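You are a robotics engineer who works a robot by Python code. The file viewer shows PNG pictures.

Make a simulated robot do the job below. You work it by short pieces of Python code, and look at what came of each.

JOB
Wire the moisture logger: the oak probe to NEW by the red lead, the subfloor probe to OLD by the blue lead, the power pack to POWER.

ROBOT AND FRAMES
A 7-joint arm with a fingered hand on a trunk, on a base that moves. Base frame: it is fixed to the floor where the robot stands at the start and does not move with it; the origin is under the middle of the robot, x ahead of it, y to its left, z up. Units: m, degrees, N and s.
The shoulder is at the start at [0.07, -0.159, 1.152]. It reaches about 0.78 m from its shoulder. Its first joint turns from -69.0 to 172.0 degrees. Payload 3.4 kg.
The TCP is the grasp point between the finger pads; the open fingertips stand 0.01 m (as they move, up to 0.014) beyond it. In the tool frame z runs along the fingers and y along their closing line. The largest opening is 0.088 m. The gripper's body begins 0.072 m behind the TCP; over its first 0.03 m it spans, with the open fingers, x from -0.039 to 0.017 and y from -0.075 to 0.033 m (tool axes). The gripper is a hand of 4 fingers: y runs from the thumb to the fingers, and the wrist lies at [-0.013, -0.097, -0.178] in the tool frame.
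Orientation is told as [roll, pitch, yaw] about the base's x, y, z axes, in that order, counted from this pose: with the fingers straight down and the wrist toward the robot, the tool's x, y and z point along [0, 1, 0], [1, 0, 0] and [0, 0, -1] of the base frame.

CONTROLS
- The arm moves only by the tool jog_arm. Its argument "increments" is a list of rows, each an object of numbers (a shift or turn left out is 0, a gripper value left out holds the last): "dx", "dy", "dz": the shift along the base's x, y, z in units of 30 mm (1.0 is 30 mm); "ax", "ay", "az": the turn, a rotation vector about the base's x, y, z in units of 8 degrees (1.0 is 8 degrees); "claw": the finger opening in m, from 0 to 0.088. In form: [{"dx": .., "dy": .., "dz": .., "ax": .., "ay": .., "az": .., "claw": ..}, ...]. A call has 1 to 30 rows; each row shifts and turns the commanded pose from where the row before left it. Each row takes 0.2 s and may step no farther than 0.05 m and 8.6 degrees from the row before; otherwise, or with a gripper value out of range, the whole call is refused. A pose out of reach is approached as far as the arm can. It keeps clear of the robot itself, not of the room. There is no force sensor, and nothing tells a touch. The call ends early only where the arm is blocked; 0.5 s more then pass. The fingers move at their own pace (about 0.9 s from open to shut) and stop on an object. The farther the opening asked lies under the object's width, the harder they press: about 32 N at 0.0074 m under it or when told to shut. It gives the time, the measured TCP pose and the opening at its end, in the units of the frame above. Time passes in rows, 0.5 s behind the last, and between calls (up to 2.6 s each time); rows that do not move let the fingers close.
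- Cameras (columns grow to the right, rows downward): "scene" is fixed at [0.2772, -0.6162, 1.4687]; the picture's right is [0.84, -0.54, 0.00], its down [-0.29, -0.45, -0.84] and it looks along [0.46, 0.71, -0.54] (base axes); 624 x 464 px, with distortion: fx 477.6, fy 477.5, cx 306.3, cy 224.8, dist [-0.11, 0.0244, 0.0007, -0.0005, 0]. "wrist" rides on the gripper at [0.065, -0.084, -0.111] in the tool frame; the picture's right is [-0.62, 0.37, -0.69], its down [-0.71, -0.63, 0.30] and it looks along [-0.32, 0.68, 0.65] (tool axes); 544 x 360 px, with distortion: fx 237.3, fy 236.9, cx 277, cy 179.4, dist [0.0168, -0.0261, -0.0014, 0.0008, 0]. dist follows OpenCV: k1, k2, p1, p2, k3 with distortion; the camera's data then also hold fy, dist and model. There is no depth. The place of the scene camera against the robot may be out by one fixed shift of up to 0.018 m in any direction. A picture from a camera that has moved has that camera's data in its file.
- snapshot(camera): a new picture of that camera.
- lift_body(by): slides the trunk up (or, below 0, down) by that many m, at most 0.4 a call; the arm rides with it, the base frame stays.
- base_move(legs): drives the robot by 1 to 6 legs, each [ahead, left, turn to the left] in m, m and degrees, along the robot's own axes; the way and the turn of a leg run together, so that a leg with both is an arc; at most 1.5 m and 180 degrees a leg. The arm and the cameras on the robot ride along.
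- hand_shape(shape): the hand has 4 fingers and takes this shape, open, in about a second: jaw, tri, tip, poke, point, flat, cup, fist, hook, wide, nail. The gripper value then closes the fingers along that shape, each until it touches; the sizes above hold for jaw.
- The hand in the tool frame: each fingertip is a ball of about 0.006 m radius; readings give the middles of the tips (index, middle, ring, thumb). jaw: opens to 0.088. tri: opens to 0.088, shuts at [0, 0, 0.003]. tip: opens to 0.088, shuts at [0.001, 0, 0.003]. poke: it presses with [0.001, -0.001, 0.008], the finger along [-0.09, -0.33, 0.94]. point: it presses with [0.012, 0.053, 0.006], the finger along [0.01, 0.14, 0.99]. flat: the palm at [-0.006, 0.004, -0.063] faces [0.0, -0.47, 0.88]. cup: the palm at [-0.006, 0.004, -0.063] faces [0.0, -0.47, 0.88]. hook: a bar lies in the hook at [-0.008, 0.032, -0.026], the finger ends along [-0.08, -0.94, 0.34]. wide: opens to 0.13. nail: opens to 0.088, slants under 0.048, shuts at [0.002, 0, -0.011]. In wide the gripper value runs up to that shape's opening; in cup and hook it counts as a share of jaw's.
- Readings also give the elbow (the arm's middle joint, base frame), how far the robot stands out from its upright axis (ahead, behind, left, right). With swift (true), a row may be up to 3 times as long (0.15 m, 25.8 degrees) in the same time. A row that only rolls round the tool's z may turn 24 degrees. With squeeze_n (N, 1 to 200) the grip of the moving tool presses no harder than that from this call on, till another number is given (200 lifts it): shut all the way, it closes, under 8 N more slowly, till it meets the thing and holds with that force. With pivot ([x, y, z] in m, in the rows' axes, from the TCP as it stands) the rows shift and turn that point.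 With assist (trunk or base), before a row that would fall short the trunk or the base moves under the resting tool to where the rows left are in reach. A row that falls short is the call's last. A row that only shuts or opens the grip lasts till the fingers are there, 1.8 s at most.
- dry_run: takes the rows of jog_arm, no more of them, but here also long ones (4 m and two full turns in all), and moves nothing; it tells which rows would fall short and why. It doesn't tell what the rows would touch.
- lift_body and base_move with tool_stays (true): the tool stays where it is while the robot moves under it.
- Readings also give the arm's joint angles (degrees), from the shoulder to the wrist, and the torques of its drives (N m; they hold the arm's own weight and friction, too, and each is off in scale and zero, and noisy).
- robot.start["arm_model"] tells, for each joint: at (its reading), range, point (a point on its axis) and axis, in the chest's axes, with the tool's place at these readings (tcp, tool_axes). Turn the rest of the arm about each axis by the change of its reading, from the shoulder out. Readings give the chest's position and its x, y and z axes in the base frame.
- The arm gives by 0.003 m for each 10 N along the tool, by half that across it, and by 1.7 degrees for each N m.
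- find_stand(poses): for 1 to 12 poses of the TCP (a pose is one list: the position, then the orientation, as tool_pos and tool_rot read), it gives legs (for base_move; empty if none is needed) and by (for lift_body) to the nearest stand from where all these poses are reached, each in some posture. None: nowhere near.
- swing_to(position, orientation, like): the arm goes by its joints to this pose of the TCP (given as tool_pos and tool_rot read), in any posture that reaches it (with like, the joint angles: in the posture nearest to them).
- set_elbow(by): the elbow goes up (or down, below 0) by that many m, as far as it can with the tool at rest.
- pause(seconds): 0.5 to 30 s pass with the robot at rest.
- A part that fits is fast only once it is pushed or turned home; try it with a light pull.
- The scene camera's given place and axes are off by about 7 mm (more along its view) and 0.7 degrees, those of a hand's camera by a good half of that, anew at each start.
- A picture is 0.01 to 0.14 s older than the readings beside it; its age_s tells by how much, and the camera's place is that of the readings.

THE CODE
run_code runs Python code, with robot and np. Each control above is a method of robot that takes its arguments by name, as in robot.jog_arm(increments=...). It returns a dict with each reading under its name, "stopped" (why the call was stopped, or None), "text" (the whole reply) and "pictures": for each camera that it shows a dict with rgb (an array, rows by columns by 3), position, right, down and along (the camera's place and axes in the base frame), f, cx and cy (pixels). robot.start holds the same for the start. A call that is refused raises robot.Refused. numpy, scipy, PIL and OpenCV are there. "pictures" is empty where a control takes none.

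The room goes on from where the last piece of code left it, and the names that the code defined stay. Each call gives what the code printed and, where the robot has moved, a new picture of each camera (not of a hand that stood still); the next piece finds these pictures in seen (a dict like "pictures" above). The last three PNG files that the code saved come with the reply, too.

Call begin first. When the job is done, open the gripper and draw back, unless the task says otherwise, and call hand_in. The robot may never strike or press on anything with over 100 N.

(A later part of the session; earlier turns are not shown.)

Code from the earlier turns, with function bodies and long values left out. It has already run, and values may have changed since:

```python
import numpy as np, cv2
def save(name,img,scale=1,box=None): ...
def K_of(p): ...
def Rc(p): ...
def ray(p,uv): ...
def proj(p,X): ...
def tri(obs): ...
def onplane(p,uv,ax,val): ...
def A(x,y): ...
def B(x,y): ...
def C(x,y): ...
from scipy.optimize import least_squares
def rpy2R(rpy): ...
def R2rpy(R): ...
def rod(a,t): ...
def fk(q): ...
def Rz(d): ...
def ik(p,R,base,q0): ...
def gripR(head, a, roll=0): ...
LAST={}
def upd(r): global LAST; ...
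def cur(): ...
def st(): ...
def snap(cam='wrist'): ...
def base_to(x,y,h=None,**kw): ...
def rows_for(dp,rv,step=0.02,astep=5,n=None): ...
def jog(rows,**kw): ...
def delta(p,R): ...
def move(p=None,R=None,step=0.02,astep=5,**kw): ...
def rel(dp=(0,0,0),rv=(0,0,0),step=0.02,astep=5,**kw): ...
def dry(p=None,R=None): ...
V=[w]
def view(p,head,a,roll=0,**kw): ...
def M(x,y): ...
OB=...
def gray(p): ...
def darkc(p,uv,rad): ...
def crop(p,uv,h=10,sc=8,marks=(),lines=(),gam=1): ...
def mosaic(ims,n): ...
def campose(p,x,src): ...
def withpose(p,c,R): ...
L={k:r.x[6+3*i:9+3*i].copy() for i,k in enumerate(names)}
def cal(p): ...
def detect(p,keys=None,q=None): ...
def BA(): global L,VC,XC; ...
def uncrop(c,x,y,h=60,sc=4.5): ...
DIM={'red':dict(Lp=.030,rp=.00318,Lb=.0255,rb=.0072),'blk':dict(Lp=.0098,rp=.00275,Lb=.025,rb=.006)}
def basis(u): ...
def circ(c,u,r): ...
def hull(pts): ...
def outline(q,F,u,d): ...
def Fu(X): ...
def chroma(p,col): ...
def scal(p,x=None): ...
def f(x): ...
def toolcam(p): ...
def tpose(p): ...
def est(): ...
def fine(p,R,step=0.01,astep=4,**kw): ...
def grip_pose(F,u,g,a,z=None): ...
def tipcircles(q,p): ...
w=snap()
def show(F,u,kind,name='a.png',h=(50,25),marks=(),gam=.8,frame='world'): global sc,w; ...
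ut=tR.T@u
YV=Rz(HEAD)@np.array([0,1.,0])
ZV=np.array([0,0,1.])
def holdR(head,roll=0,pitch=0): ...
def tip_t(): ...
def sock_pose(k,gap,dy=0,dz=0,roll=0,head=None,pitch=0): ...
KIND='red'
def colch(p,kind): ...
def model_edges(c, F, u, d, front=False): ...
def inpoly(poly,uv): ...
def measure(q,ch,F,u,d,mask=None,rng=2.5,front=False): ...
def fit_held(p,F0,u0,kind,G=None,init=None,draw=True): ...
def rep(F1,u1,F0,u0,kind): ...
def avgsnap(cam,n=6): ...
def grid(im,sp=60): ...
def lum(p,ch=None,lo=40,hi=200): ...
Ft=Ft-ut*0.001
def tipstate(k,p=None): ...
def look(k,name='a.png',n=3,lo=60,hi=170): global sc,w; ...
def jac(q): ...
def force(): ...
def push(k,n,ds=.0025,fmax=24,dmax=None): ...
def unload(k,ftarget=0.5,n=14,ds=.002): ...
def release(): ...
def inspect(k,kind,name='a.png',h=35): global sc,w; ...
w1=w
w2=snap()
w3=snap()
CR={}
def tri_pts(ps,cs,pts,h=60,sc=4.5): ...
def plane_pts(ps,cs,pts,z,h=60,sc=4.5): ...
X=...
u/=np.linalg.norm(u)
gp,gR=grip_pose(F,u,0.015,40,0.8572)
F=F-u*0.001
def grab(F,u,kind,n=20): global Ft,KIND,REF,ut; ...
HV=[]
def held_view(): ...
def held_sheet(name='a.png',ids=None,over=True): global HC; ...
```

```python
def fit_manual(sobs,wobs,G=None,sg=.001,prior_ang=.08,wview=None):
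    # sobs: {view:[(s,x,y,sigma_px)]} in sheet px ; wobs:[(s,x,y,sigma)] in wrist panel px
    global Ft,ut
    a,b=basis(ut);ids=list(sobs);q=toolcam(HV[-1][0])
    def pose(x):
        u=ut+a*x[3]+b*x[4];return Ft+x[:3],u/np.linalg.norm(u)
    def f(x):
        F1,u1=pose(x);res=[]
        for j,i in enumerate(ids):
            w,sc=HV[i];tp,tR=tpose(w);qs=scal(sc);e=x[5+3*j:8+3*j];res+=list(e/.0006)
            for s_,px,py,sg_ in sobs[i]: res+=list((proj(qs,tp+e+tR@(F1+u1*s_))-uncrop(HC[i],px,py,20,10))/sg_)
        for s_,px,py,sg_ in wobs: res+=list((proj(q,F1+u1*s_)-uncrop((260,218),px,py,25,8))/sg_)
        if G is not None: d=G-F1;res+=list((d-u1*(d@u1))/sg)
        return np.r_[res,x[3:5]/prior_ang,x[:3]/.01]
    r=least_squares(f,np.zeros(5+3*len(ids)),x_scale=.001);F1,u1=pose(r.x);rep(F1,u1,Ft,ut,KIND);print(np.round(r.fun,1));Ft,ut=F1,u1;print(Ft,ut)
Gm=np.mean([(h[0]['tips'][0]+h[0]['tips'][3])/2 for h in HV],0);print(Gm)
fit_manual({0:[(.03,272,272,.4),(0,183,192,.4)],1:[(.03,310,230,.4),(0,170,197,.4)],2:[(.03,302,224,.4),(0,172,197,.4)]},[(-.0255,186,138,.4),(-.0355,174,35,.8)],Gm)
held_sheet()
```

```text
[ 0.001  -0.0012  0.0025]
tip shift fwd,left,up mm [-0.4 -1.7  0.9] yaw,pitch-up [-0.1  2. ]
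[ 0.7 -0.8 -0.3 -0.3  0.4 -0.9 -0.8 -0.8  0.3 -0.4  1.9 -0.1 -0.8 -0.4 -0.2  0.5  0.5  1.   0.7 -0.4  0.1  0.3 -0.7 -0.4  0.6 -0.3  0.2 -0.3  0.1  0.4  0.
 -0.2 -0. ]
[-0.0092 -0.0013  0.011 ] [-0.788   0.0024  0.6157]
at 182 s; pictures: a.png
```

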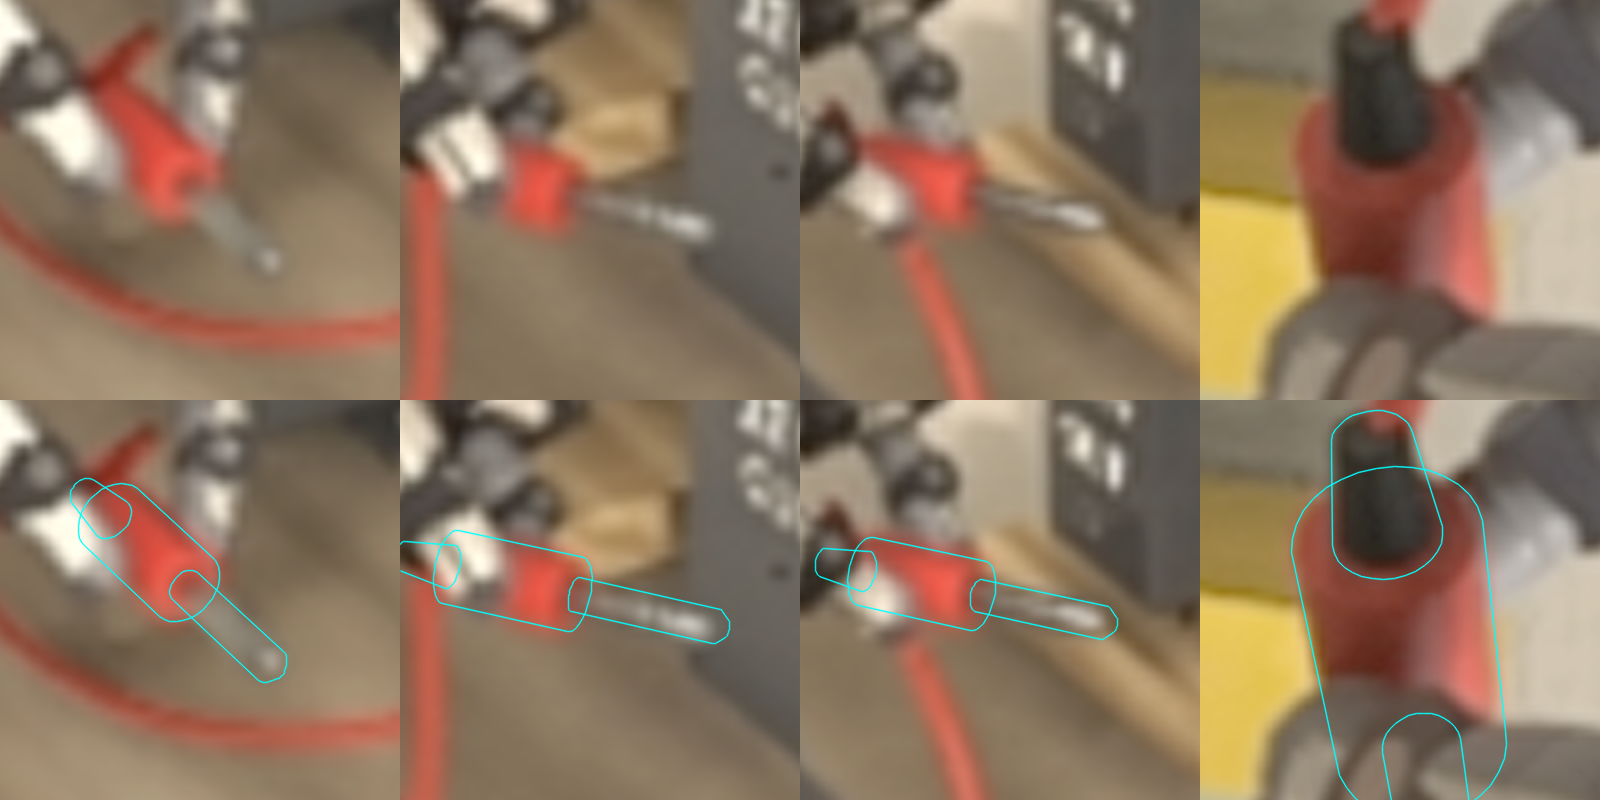

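```python
def rect(p,k,half=.045,res=.0002):
    q=cal(p);n=int(2*half/res);ys,zs=np.meshgrid(half-np.arange(n)*res,half+.015-np.arange(n)*res)
    X=L[k]+ys[...,None]*YV+zs[...,None]*ZV;uv=proj(q,X.reshape(-1,3)).reshape(n,n,2).astype(np.float32)
    im=cv2.remap(p['rgb'],uv[...,0],uv[...,1],cv2.INTER_CUBIC);im=(255*(im/255.)**.7).astype(np.uint8)
    return grid(im,50)
save('b.png',mosaic([rect(V[5],'OAK'),rect(V[20],'OAK'),rect(V[21],'OAK'),rect(V[10],'SUB'),rect(V[12],'SUB'),rect(V[13],'SUB')],3))
move([0.73,0.24,1.0],holdR(-30,-15),step=.015);st()
dry(*sock_pose('OAK',-0.036,roll=-20))
move(*sock_pose('OAK',0.03,dz=.03,roll=-20),step=.012);st()
fine(*sock_pose('OAK',0.02,roll=-20),step=.008);st()
look('OAK',lo=30,hi=150)
```

```text
t 184.9 pos [0.7298, 0.2445, 0.9986] rot [-38.0, 14.9, 60.4] w 0.0113 q [78.9, 50.8, 111.4, 79.8, -136.1, -84.2, -1.9] elbow [0.5245, -0.0287, 1.1152] stop None
would fall short: row 5, 6, 7 (row 5: the arm is stretched; short by 0.003 m and 0.0 degrees; no clear posture reaches the last pose from here; it does with the base 0.1 m ahead and 0.0 to the left; with assist the robot looks for a place from which the rows are in reach)
fingertips at the last pose, as now bent (base frame): [[0.869, 0.325, 0.897], [0.843, 0.332, 0.944], [0.851, 0.335, 0.956], [0.867, 0.306, 0.905]]
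t 188.2 pos [0.8009, 0.3196, 0.9322] rot [-38.4, 20.1, 87.4] w 0.0121 q [79.6, 29.1, 109.1, 31.4, -120.8, -54.3, -50.1] elbow [0.4947, 0.0711, 1.1144] stop None
!! None time: 189.6
tool_pos: [0.808, 0.3207, 0.9107]
tool_rot: [-38.2, 20.0, 88.0]
grip_width: 0.0121
shape: tip
fingertips: [[0.001, 0.0097, 0.003], [-0.0072, -0.0026, -0.0494], [-0.0214, -0.0029, -0.0552], [0.0004, -0.0117, 0.0021]]
joint angles: [81.3, 18.6, 109.3, 8.8, -113.5, -47.3, -63.7]
joint torques: [14.29, 1.07, 0.97, 1.74, -0.04, 0.4, 0.04]
elbow: [0.4674, 0.1154, 1.1202]
out of reach, approa
t 189.6 pos [0.808, 0.3207, 0.9107] rot [-38.2, 20.0, 88.0] w 0.0121 q [81.3, 18.6, 109.3, 8.8, -113.5, -47.3, -63.7] elbow [0.4674, 0.1154, 1.1202] stop None
tip (in,left,up) mm, (yaw,pitch) [-24.5  -0.8   8.6] [0.1 0.1] w 0.0121 tq [14.29, 1.07, 0.97, 1.74, -0.04, 0.4, 0.04]
at 190 s; pictures: scene, wrist, b.png, a.png
```

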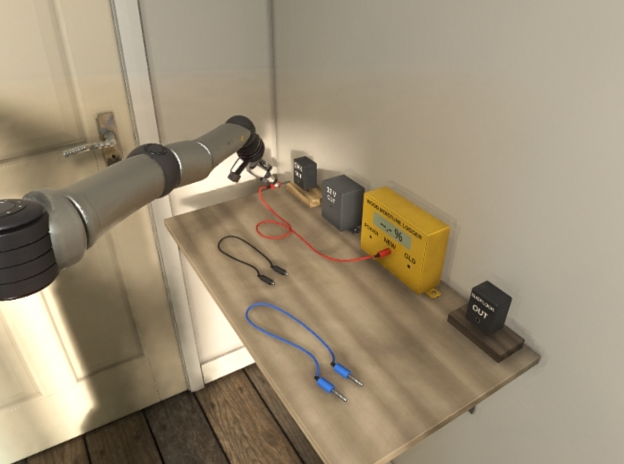

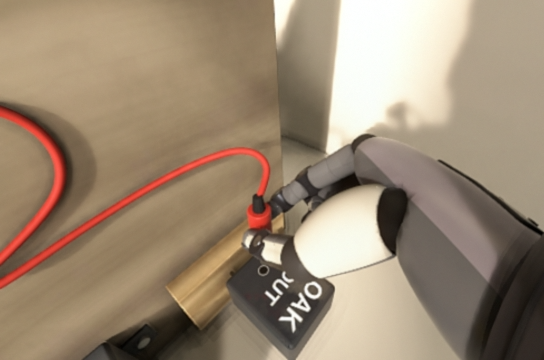

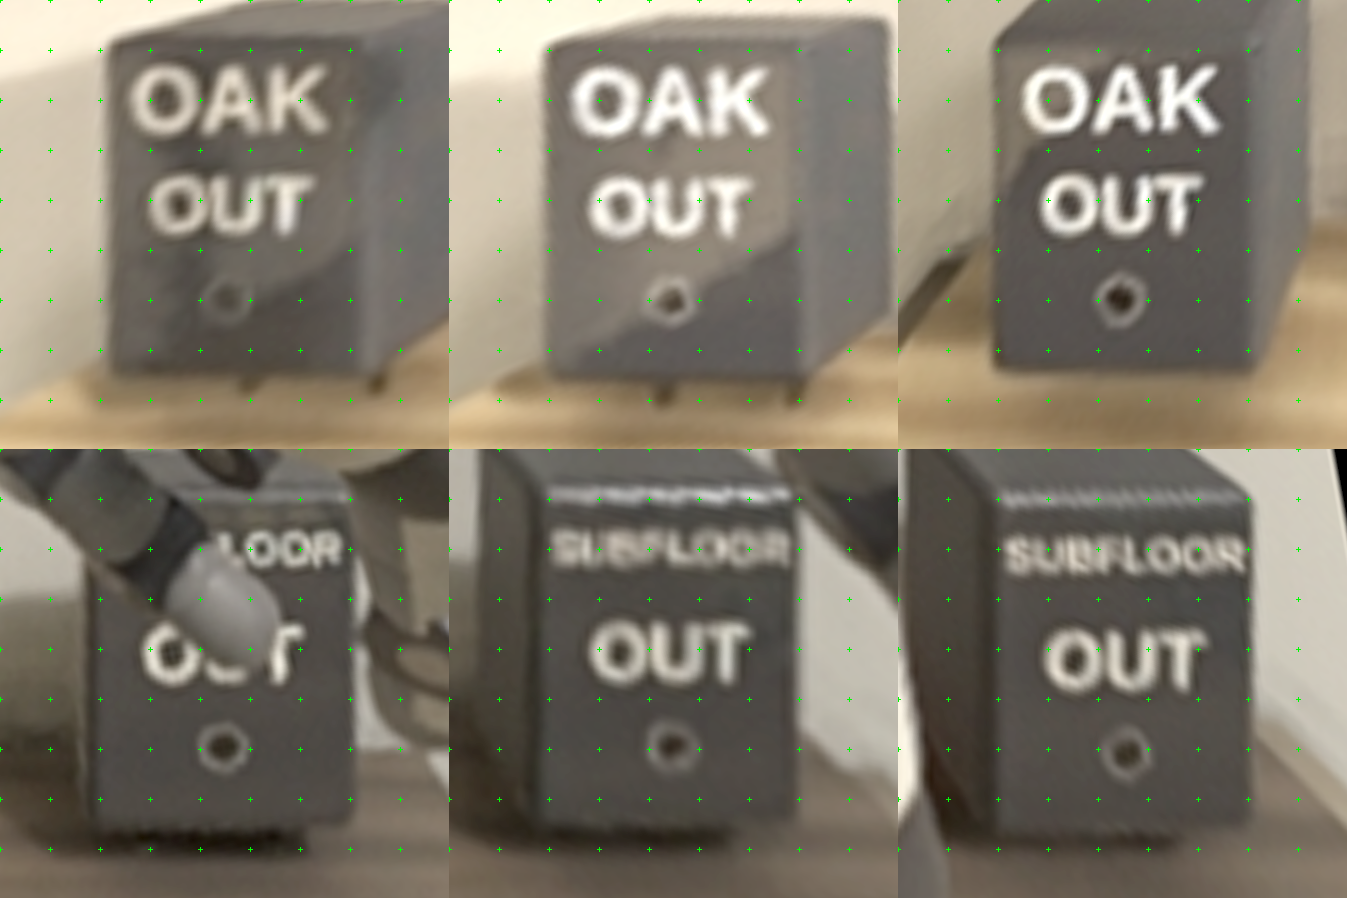

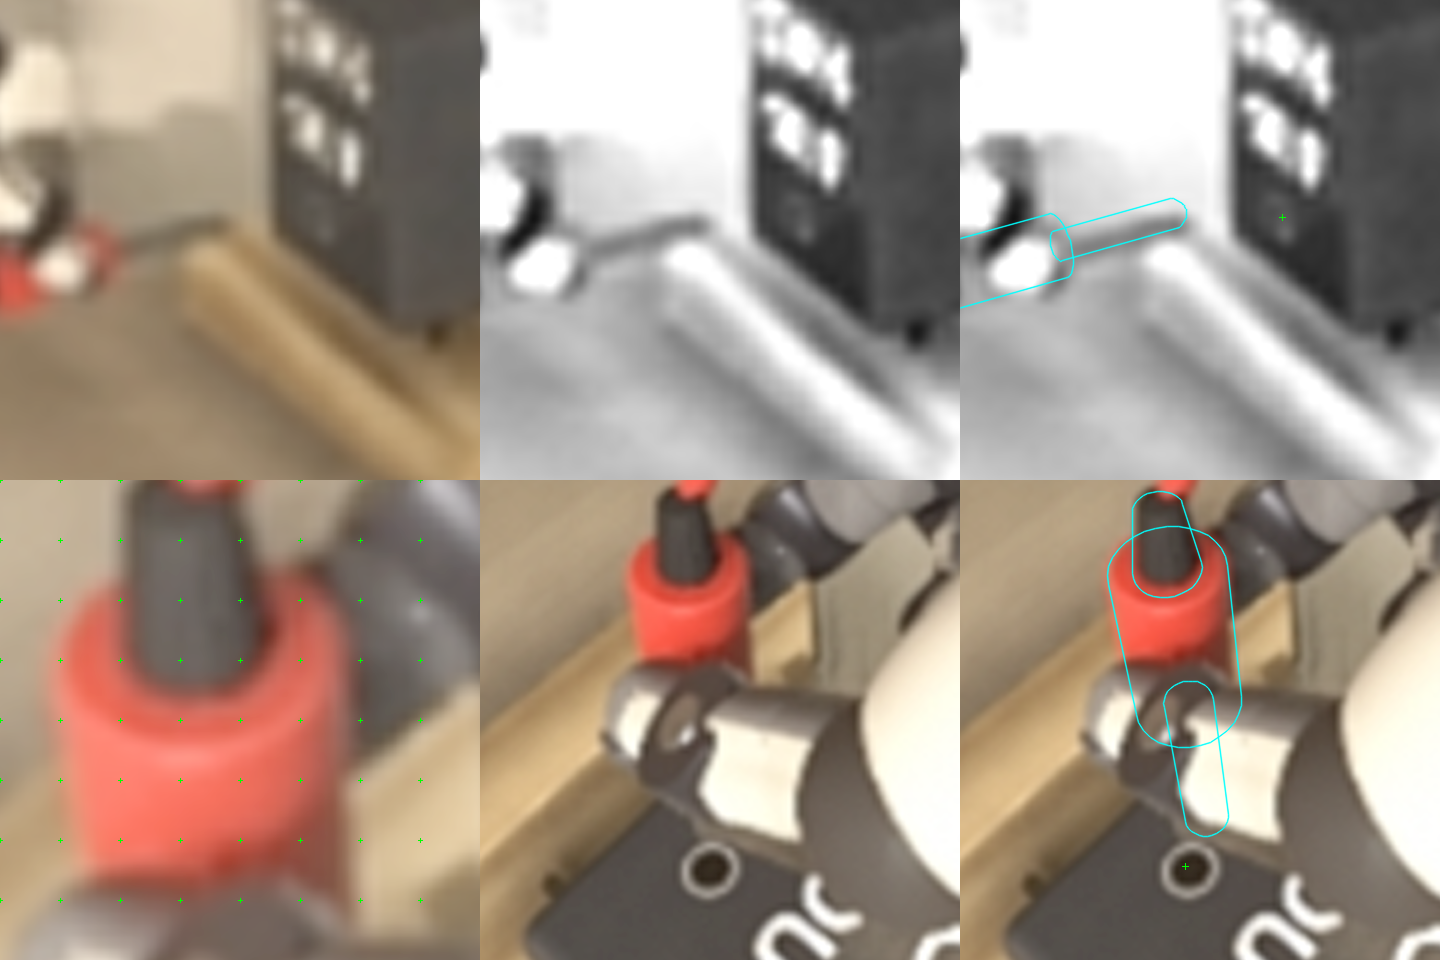

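```python
rel([-0.04,0,0.025],step=.01);st()
upd(robot.lift_body(by=-0.06,tool_stays=True));st()
base_to(0.062,0.20,64,tool_stays=True);st();print(LAST['stands out'])
dry(*sock_pose('OAK',-0.045,roll=-20))
```

```text
t 191.0 pos [0.7689, 0.3196, 0.9348] rot [-38.3, 20.2, 87.8] w 0.0121 q [77.8, 37.3, 106.7, 51.4, -124.2, -59.4, -37.9] elbow [0.5089, 0.0356, 1.1099] stop None
t 192.6 pos [0.768, 0.321, 0.9362] rot [-38.2, 20.2, 87.9] w 0.0121 q [83.9, 37.3, 108.4, 51.9, -122.6, -66.4, -40.5] elbow [0.5143, 0.0384, 1.0725] stop None
base [0.0657, 0.199, 1.0925] [0.0639, 0.1975, 63.8] None
t 199.4 pos [0.7675, 0.3203, 0.9364] rot [-38.1, 19.8, 88.1] w 0.0106 q [75.5, 99.1, 105.0, 92.2, -104.4, -56.6, -45.0] elbow [0.4835, 0.0545, 1.1033] stop None
[0.464, 0.247, 0.261, 0.595]
every row is in reach
fingertips at the last pose, as now bent (base frame): [[0.88, 0.328, 0.894], [0.854, 0.334, 0.941], [0.862, 0.337, 0.954], [0.879, 0.308, 0.903]]
at 199 s; pictures: scene, wrist
```

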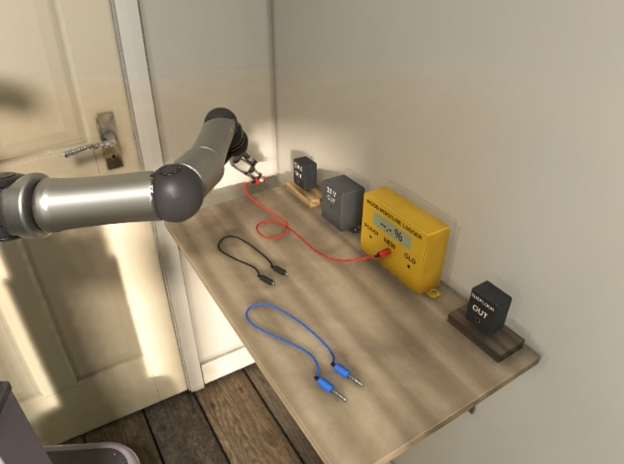

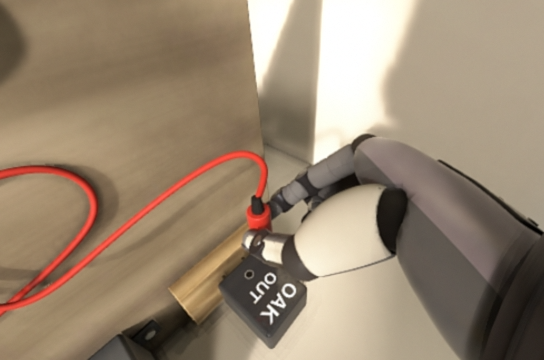

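```python
HV=[]
for roll in (5,-45,-20):
    move(*sock_pose('OAK',0.022,dz=.012,roll=roll),step=.012);held_view();st()
    w=HV[-1][0];q=cal(w);u_=proj(q,L['OAK']);print(u_,darkc(w,u_,237*0.0036/np.linalg.norm(L['OAK']-q['position'])+.3))
held_sheet()
```

```text
t 201.5 pos [0.8107, 0.3221, 0.9127] rot [-37.9, -5.2, 88.2] w 0.0111 q [79.7, 101.8, 90.6, 81.3, -70.9, -27.1, -67.3] elbow [0.4744, 0.041, 1.0996] stop None
[255.624  274.5391] (np.float64(255.09912076486006), np.float64(275.38886159508576))
t 204.3 pos [0.8115, 0.3222, 0.9126] rot [-38.9, 45.1, 87.4] w 0.0111 q [81.8, 79.2, 99.0, 69.5, -118.0, -74.9, -56.3] elbow [0.5149, 0.1424, 1.085] stop None
[262.766  261.0845] (np.float64(260.7952984982105), np.float64(263.75032675342266))
t 206.0 pos [0.8094, 0.3209, 0.9149] rot [-38.0, 20.0, 88.2] w 0.0111 q [80.3, 92.6, 98.2, 78.3, -101.2, -53.1, -53.6] elbow [0.4938, 0.0804, 1.0922] stop None
[258.0892 265.1512] (np.float64(258.6933022018125), np.float64(266.3731127928696))
at 206 s; pictures: scene, wrist, a.png
```

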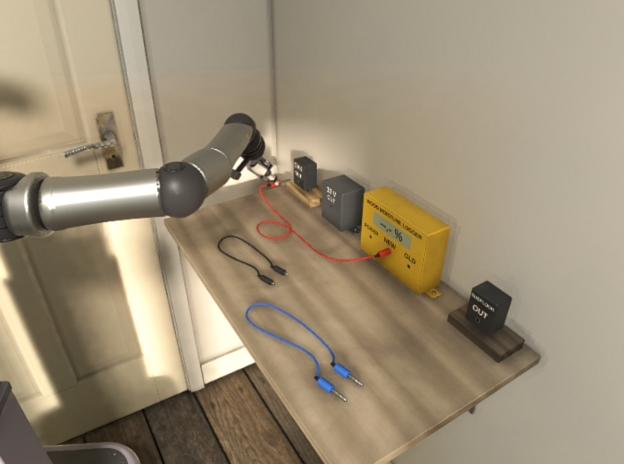

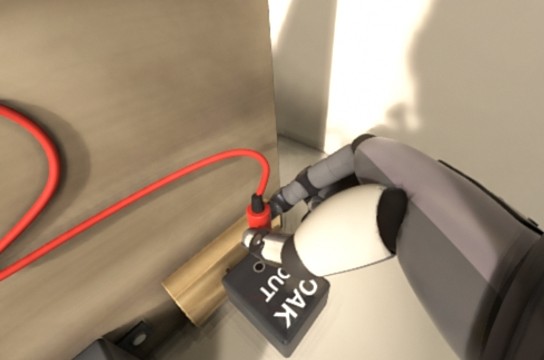

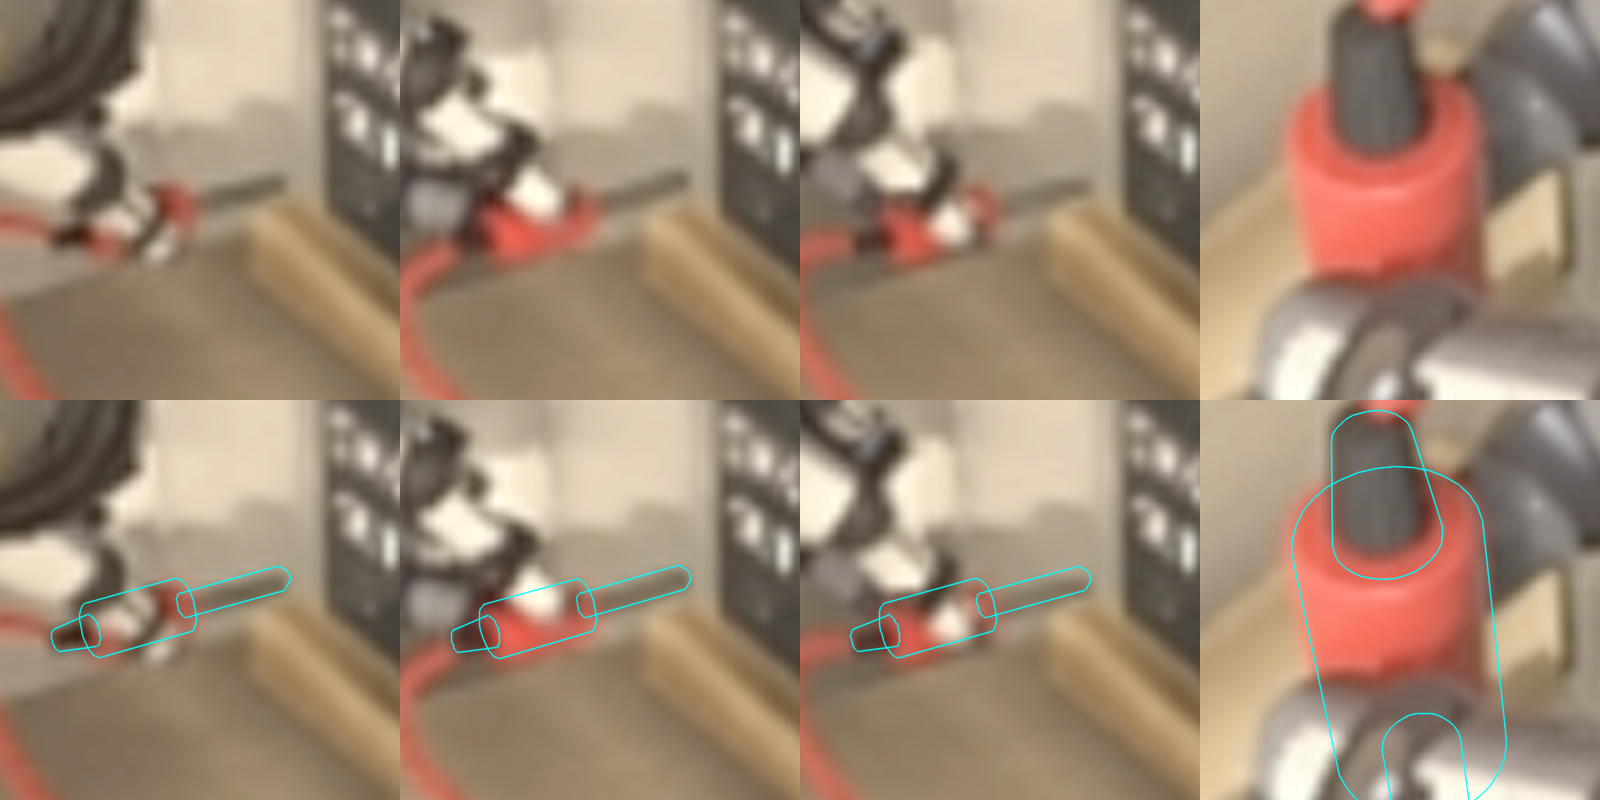

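```python
fit_manual({0:[(.03,288,183,.25),(0.01,222,200,.4)],1:[(.03,290,179,.25),(0.01,222,199,.4)],2:[(.03,290,184,.25),(0.01,222,202,.4)]},[(-.0255,184,130,.4),(-.0355,174,27,.8)],Gm,prior_ang=.04)
for h in (HV[0],HV[2]):
    w=h[0];q=cal(w);u_=proj(q,L['OAK']);V.append(w);OB[len(V)-1]={'OAK':darkc(w,u_,237*0.0036/np.linalg.norm(L['OAK']-q['position'])+.3)}
BA()
fine(*sock_pose('OAK',0.012,roll=-20),step=.005);print(tipstate('OAK'))
fine(*sock_pose('OAK',0.004,roll=-20),step=.002);look('OAK',lo=30,hi=150);TQ0=np.array(LAST['joint torques'])
```

```text
tip shift fwd,left,up mm [-0.  -1.  -1.6] yaw,pitch-up [-1.5 -1.2]
[ 0.2 -0.1  0.   0.3  0.  -0.8 -0.   0.1 -0.   0.   0.3  0.1 -0.5 -0.1  0.1 -0.3 -0.4  0.1 -0.3 -0.6 -0.3  0.1 -0.1 -0.2  0.6 -0.7  0.  -0.9 -0.8 -0.4  0.1
 -0.   0.1]
[-0.0086 -0.0015  0.0118] [-0.7749 -0.0237  0.6316]
rms 0.40723555275336576 [-2.9809  3.5916  4.0239] [-0.1158 -0.3874 -0.0636] sd [0.4601 0.435  0.5401] [0.0689 0.0706 0.0524]
POWER [0.8671 0.0168 0.8998] [0.3768 0.4417 0.4777]
NEW [ 0.8651 -0.0431  0.8998] [0.3766 0.4331 0.473 ]
OLD [ 0.8631 -0.1031  0.9   ] [0.4181 0.4155 0.4889]
12V [0.8721 0.1668 0.8996] [0.4608 0.4347 0.5095]
OAK [0.8767 0.3168 0.8994] [0.8645 0.6226 0.595 ]
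SUB [ 0.8576 -0.2777  0.9001] [0.5647 0.4626 0.5124]
(array([-10.6,   1.2,  -0.9]), array([-0. , -0.3]))
tip (in,left,up) mm, (yaw,pitch) [-4.  -0.7  0.3] [-0. -0.] w 0.0116 tq [5.85, 1.81, 5.47, -0.11, 0.07, 0.37, -0.03]
at 208 s; pictures: scene, wrist, a.png
```

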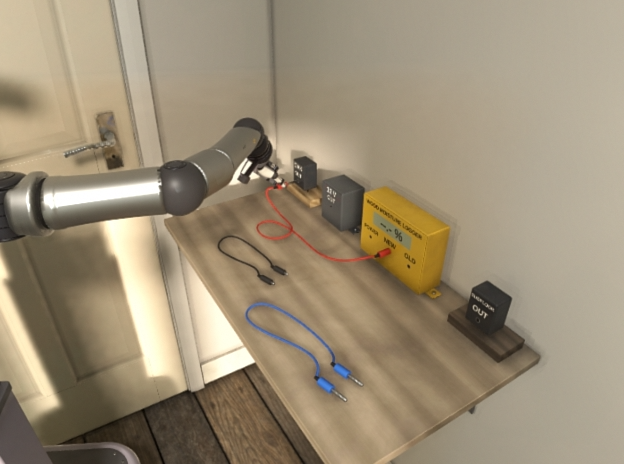

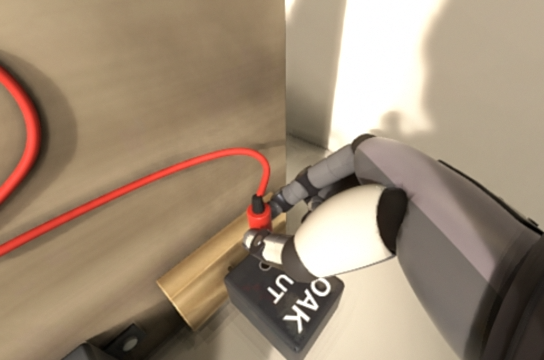

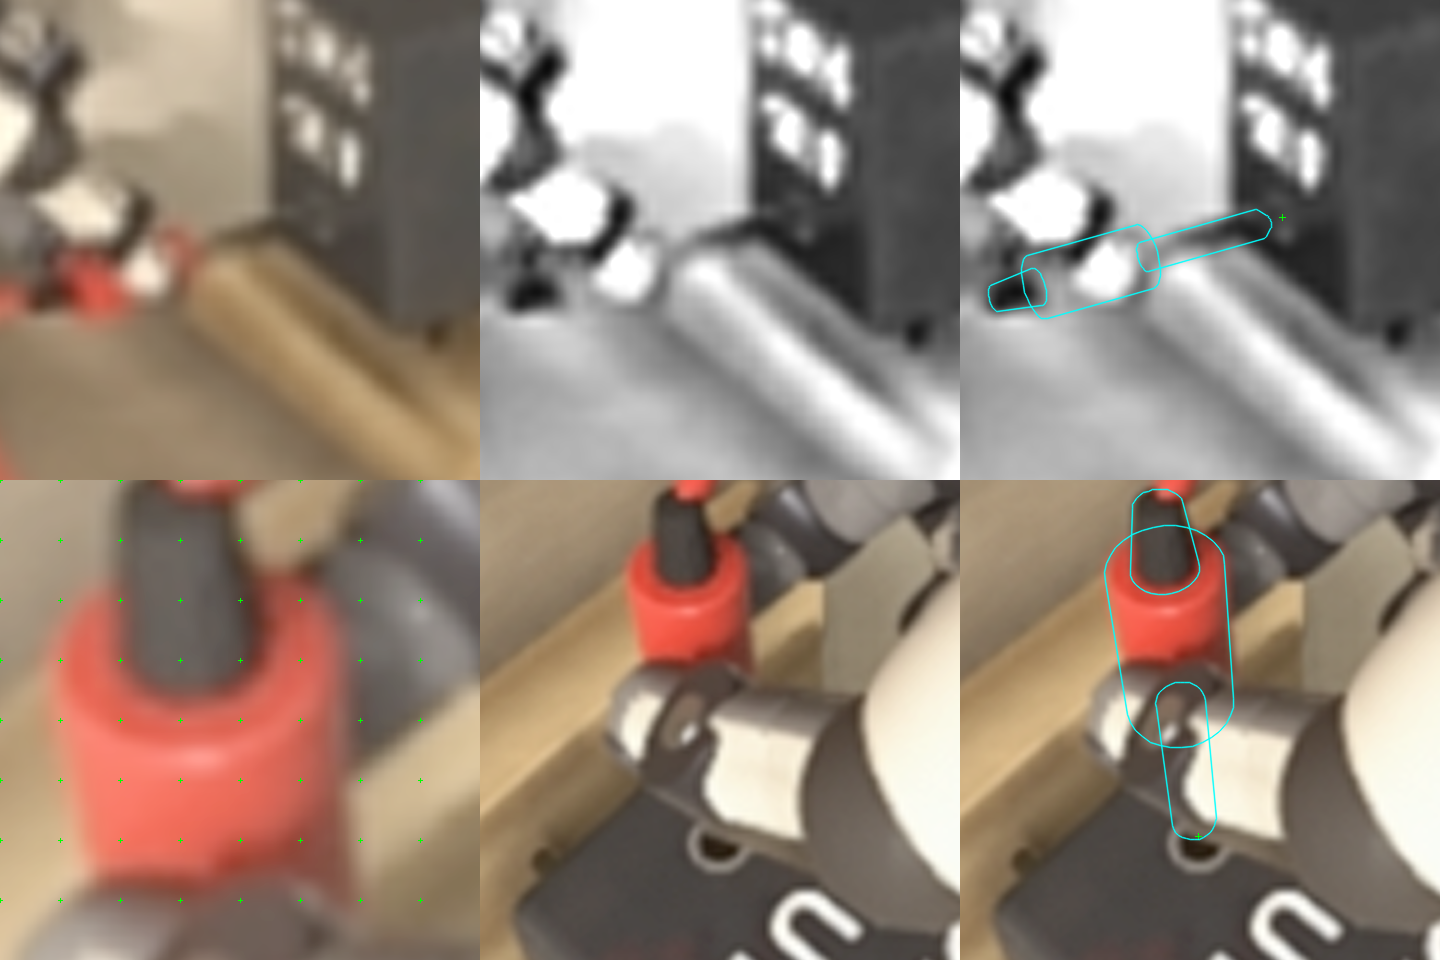

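```python
push('OAK',6,ds=.002,fmax=7);look('OAK',lo=30,hi=150)
```

```text
[-3.   0.2 -0.6] [-0. -0.] F [-0.3 -0.2  0.3] w 0.0116 [0.001, 0.0097, 0.003] [-0.0006, -0.0122, 0.0017]
[-1.1 -1.   0.2] [-0.  0.] F [-0.1  0.1  0. ] w 0.0116 [0.001, 0.0097, 0.003] [-0.0006, -0.0122, 0.0017]
[ 1.7 -0.1 -0.2] [-0.1 -0.1] F [ 0.   0.2 -0. ] w 0.0116 [0.001, 0.0097, 0.003] [-0.0006, -0.0122, 0.0017]
[ 3.1 -0.6  0.5] [-0.  0.] F [ 0.3  0.3 -0.3] w 0.0109 [0.001, 0.0097, 0.003] [0.0008, -0.0119, 0.0017]
[ 6.4 -1.2  0. ] [-0.  0.] F [ 0.3  0.2 -0.3] w 0.0109 [0.001, 0.0097, 0.003] [0.0008, -0.0119, 0.0017]
[ 7.9 -1.2 -0.7] [-0. -0.] F [ 0.3  0.3 -0.3] w 0.0109 [0.001, 0.0097, 0.003] [0.0008, -0.0119, 0.0017]
tip (in,left,up) mm, (yaw,pitch) [ 7.9 -1.2 -0.7] [-0. -0.] w 0.0109 tq [6.08, 1.81, 5.29, -0.2, 0.11, 0.42, -0.03]
at 213 s; pictures: scene, wrist, a.png
```

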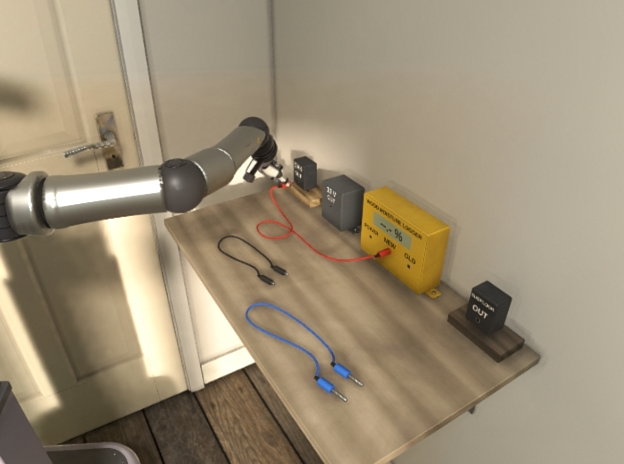

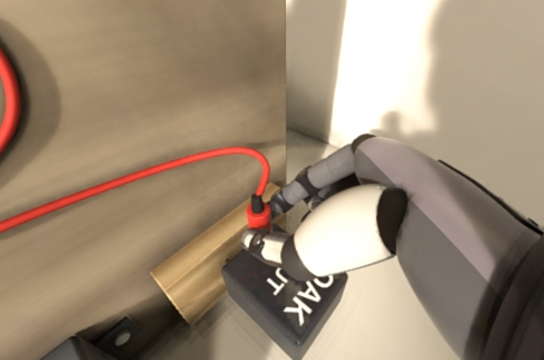

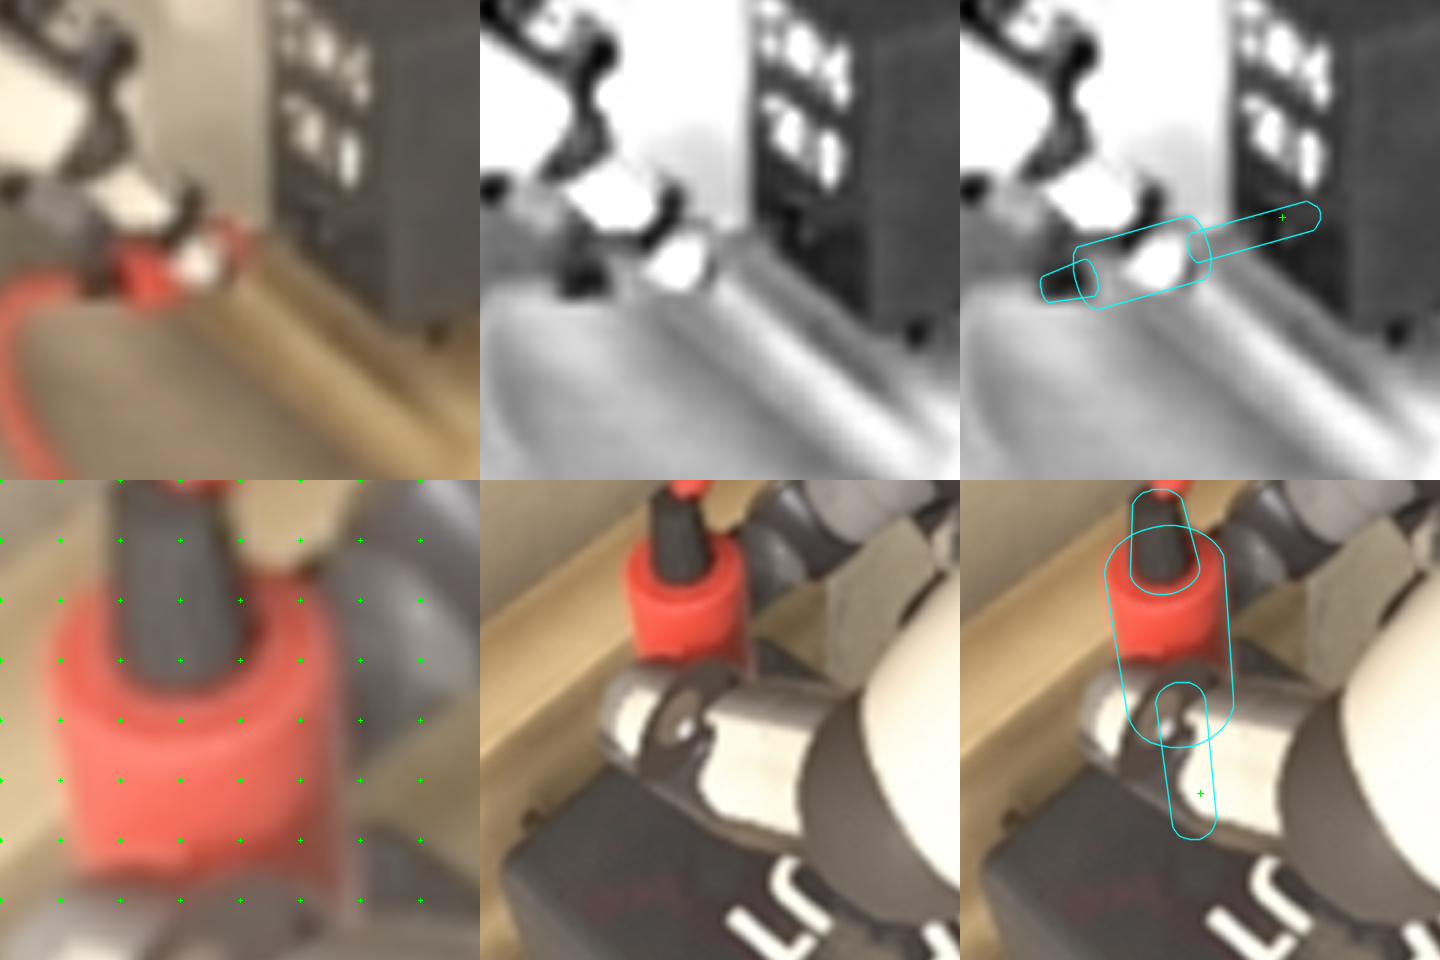

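```python
push('OAK',10,ds=.0025,fmax=9,dmax=31);look('OAK',lo=30,hi=150)
```

```text
[10.9 -0.  -0.8] [-0.  -0.1] F [ 0.1 -0.   0. ] w 0.0109 [0.001, 0.0097, 0.003] [0.0008, -0.0119, 0.0017]
[11.1 -0.1 -0.4] [-0.  -0.1] F [ 1.3 -0.2  0.3] w 0.011 [0.001, 0.0097, 0.003] [0.0008, -0.0119, 0.0017]
[13.4  0.  -0.2] [ 0.  -0.2] F [ 4.6  0.6 -1. ] w 0.0094 [0.0014, 0.0083, 0.0024] [0.0008, -0.0119, 0.0017]
[15.6 -0.6  1. ] [-0.1 -0.1] F [3.1 0.  0. ] w 0.0085 [0.0014, 0.0083, 0.0024] [0.0008, -0.0119, 0.0017]
[18.5 -0.  -0.2] [-0.  -0.1] F [ 4.2  0.9 -0. ] w 0.0085 [0.0014, 0.0083, 0.0024] [0.0008, -0.0119, 0.0017]
[20.2 -0.1  1. ] [-0.  -0.1] F [ 7.3  1.1 -1.2] w 0.0084 [0.0014, 0.0083, 0.0024] [0.0019, -0.0122, 0.0027]
[20.8  0.6  0.7] [-0.  -0.2] F [ 8.3 -0.  -0.1] w 0.0084 [0.0014, 0.0083, 0.0024] [0.0019, -0.0122, 0.0027]
[21.9  0.1  1.7] [-0.  -0.2] F [12.6  1.7 -2.2] w 0.0085 [0.0014, 0.0083, 0.0024] [0.0019, -0.0122, 0.0027]
tip (in,left,up) mm, (yaw,pitch) [21.9  0.1  1.7] [-0.  -0.2] w 0.0085 tq [6.64, 3.12, 5.53, -2.19, -1.0, 1.97, -0.34]
at 219 s; pictures: scene, wrist, a.png
```

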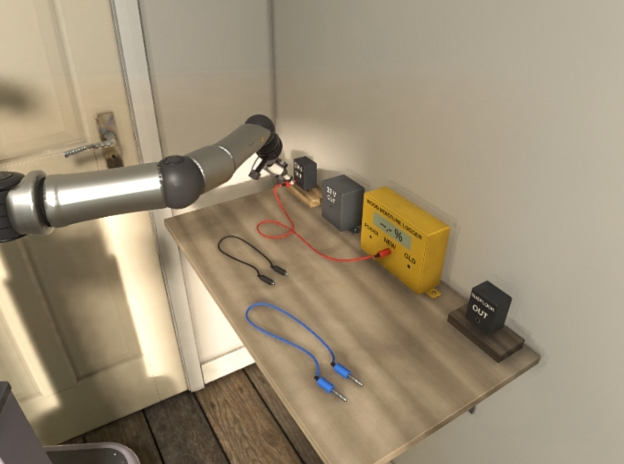

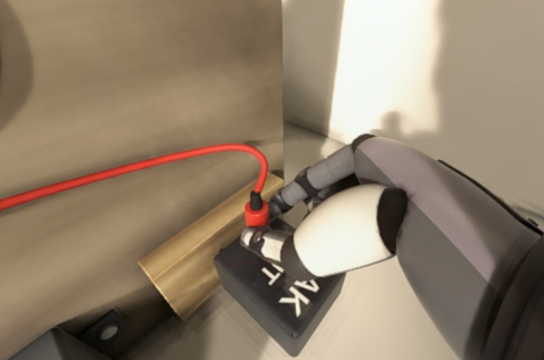

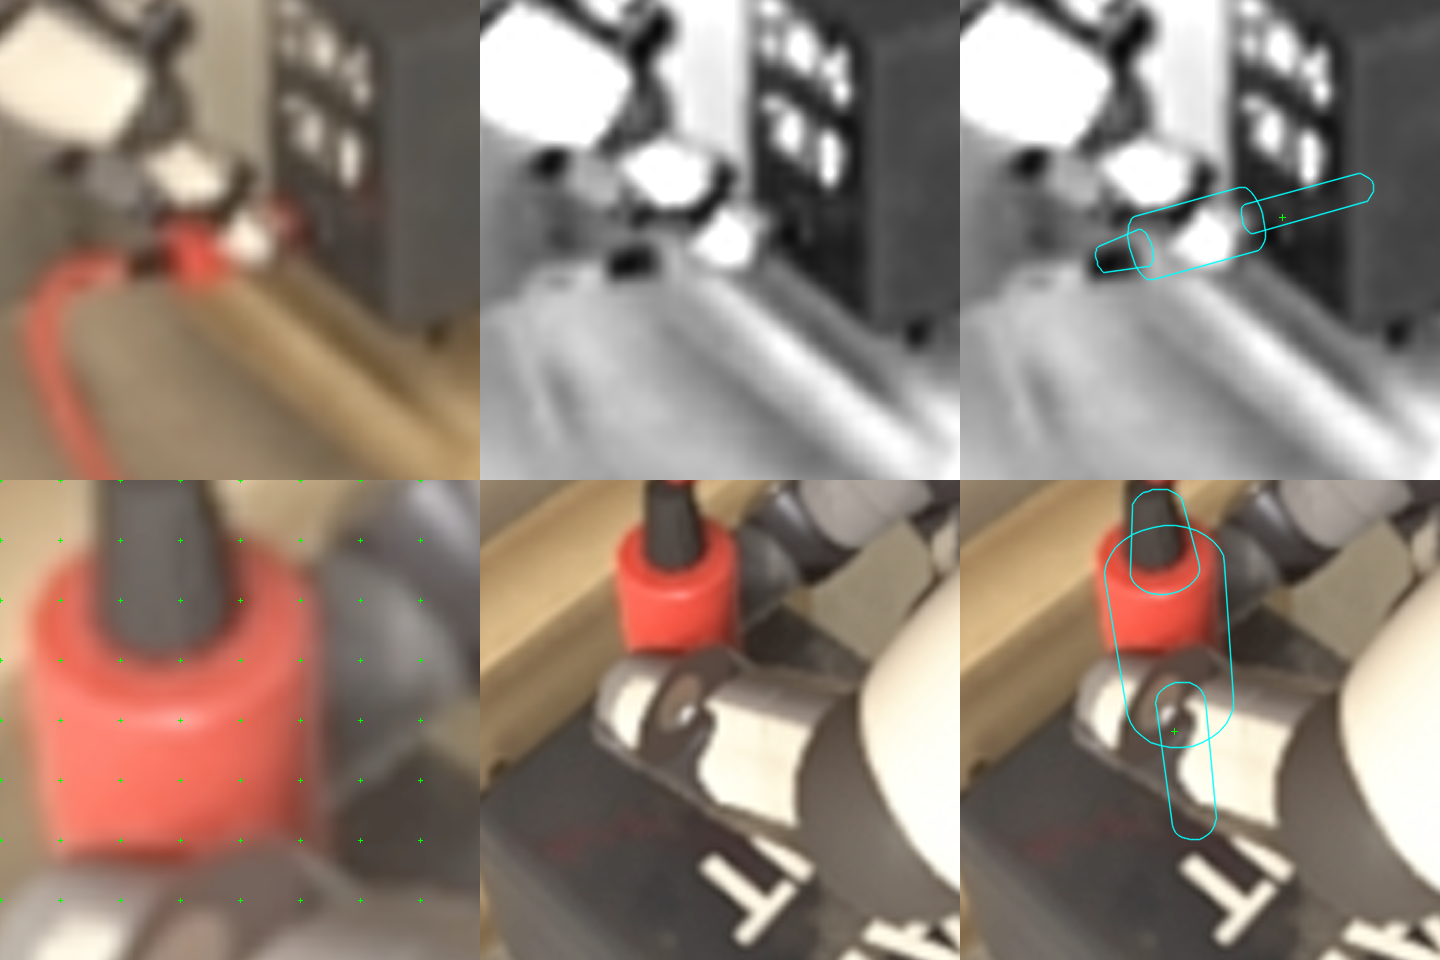

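```python
rel(-ZV*0.001-YV*.0004);print(tipstate('OAK'),force())
push('OAK',7,ds=.0025,fmax=18,dmax=34.5);look('OAK',lo=30,hi=150)
```

```text
(array([22.1,  0.2,  1.4]), array([ 0. , -0.2])) [13.2  1.  -3.2]
[25.8  0.4  0.2] [-0.1 -0.2] F [10.   0.8 -1.7] w 0.0084 [0.0014, 0.0083, 0.0024] [0.0019, -0.0122, 0.0027]
[28.2  0.9  0.4] [ 0.1 -0.1] F [10.   0.8 -1.7] w 0.0084 [0.0014, 0.0083, 0.0024] [0.0019, -0.0122, 0.0027]
[29.4  0.6 -0.1] [-0.1 -0.2] F [ 9.9  1.3 -1.5] w 0.0084 [0.0014, 0.0083, 0.0024] [0.0019, -0.0122, 0.0027]
[33.1 -0.   0.4] [ 0.  -0.2] F [11.   1.2 -1.7] w 0.0084 [0.0014, 0.0083, 0.0024] [0.0019, -0.0122, 0.0027]
[32.7  0.8  0.8] [-0.1 -0.3] F [14.9  2.1 -1.2] w 0.0084 [0.0014, 0.0083, 0.0024] [0.0019, -0.0122, 0.0027]
[34.4  0.7  1.7] [ 0.  -0.4] F [16.9  1.8 -1.9] w 0.0085 [0.0005, 0.007, 0.0028] [0.0037, -0.0119, 0.0018]
[36.1  0.8  2.2] [-0.  -0.4] F [19.7  1.4 -2.2] w 0.0088 [0.0005, 0.007, 0.0028] [0.0051, -0.0121, 0.0018]
tip (in,left,up) mm, (yaw,pitch) [36.1  0.8  2.2] [-0.  -0.4] w 0.0088 tq [8.23, 4.1, 5.1, -2.84, -1.77, 3.04, -0.46]
at 225 s; pictures: scene, wrist, a.png
```

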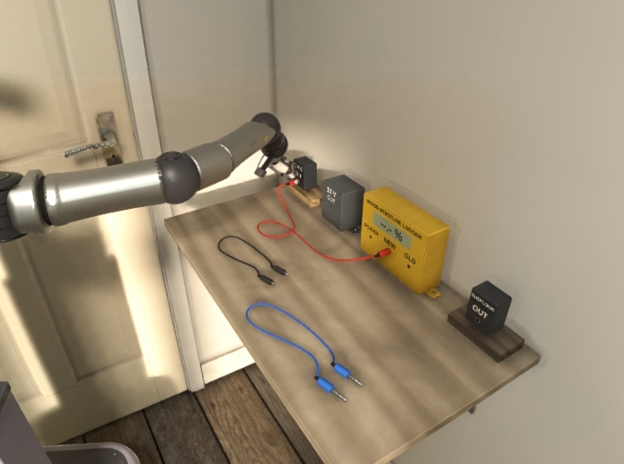

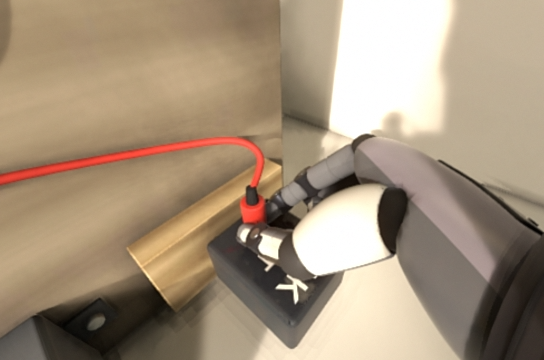

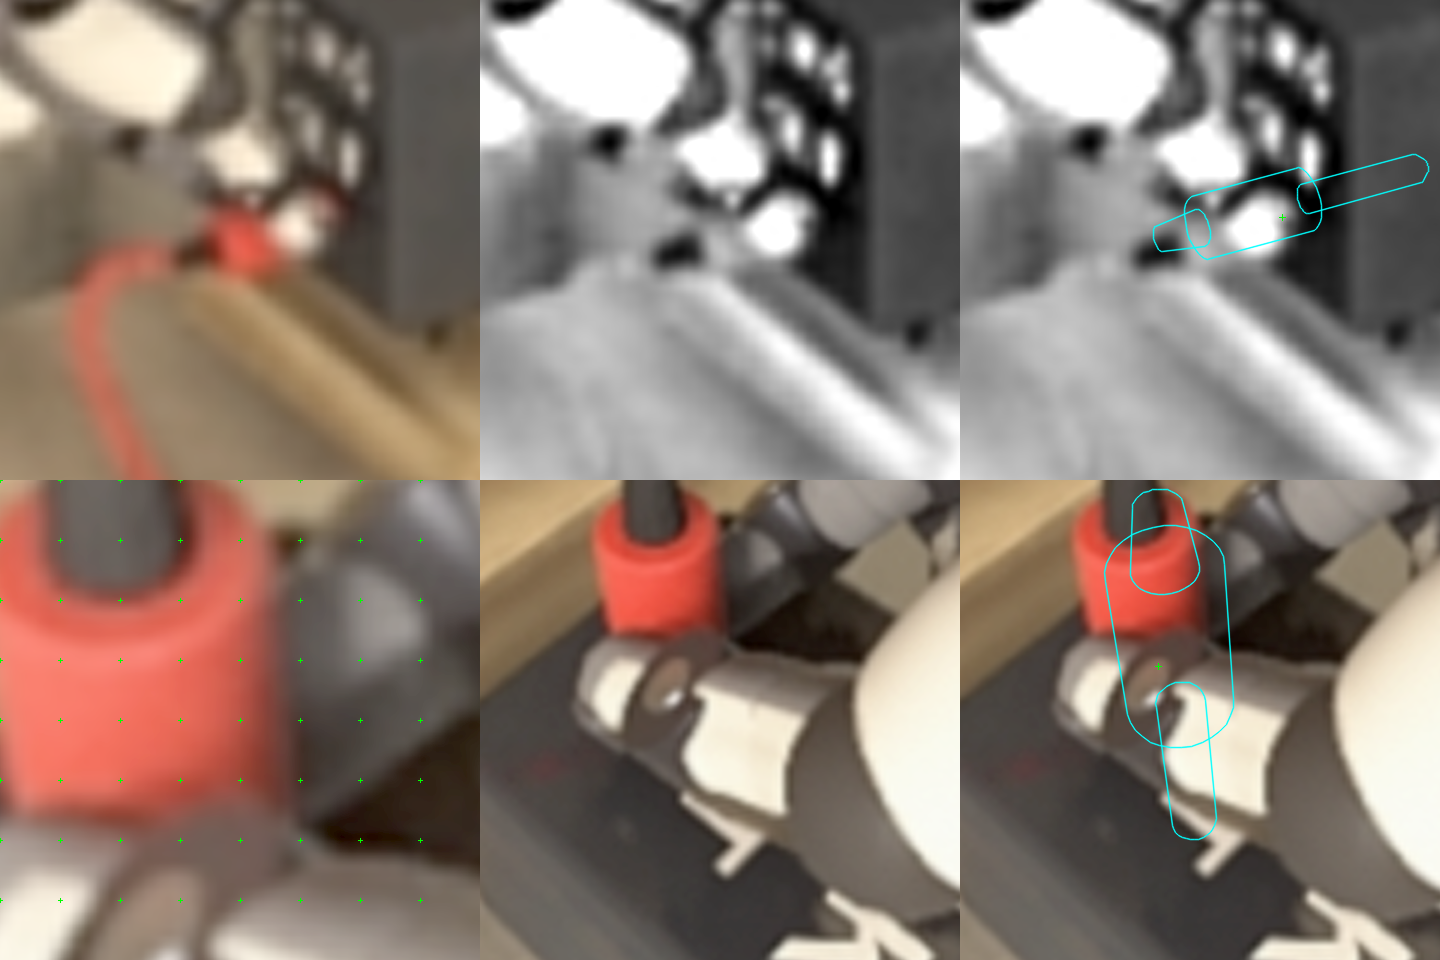

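```python
unload('OAK',-2.0)
push('OAK',2,ds=.0015,fmax=0.5)
release()
move([0.80,0.26,0.96],gripR(-45,15,-25),step=.015);st()
inspect('OAK','red')
```

```text
[35.6  1.7  2.8] F [13.4  0.3 -4.5]
[35.5  2.3  2.5] F [11.9  0.5 -5.3]
[35.5  1.   1.9] F [ 8.4 -0.4 -4.8]
[34.9  1.4  1.5] F [ 3.7 -0.  -5. ]
[33.9  1.4  2.1] F [ 0.2 -0.1 -5.9]
[33.8  1.3  2.1] F [-0.1  0.1 -6.8]
[32.5  1.   1.9] F [-4.2 -1.8 -4.5]
[32.7  1.1  2. ] [-0.   0.2] F [-2.9 -1.1 -4.5] w 0.0081 [0.0005, 0.007, 0.0028] [0.0031, -0.0119, 0.0023]
[34.2  0.8  1.1] [0.  0.2] F [-0.6  0.  -6. ] w 0.0089 [0.0005, 0.007, 0.0028] [0.0031, -0.0119, 0.0023]
t 234.1 pos [0.8294, 0.3281, 0.9626] rot [-38.6, 19.8, 89.4] w 0.03 q [89.9, 88.3, 98.5, 70.5, -100.4, -60.8, -61.6] elbow [0.5008, 0.1015, 1.0979] stop None
t 237.0 pos [0.8001, 0.2595, 0.9623] rot [-15.1, 25.1, 44.9] w 0.03 q [97.0, 80.8, 97.7, 52.5, -107.7, -87.4, -19.1] elbow [0.5094, 0.1366, 1.1038] stop None
at 237 s; pictures: scene, wrist, a.png
```

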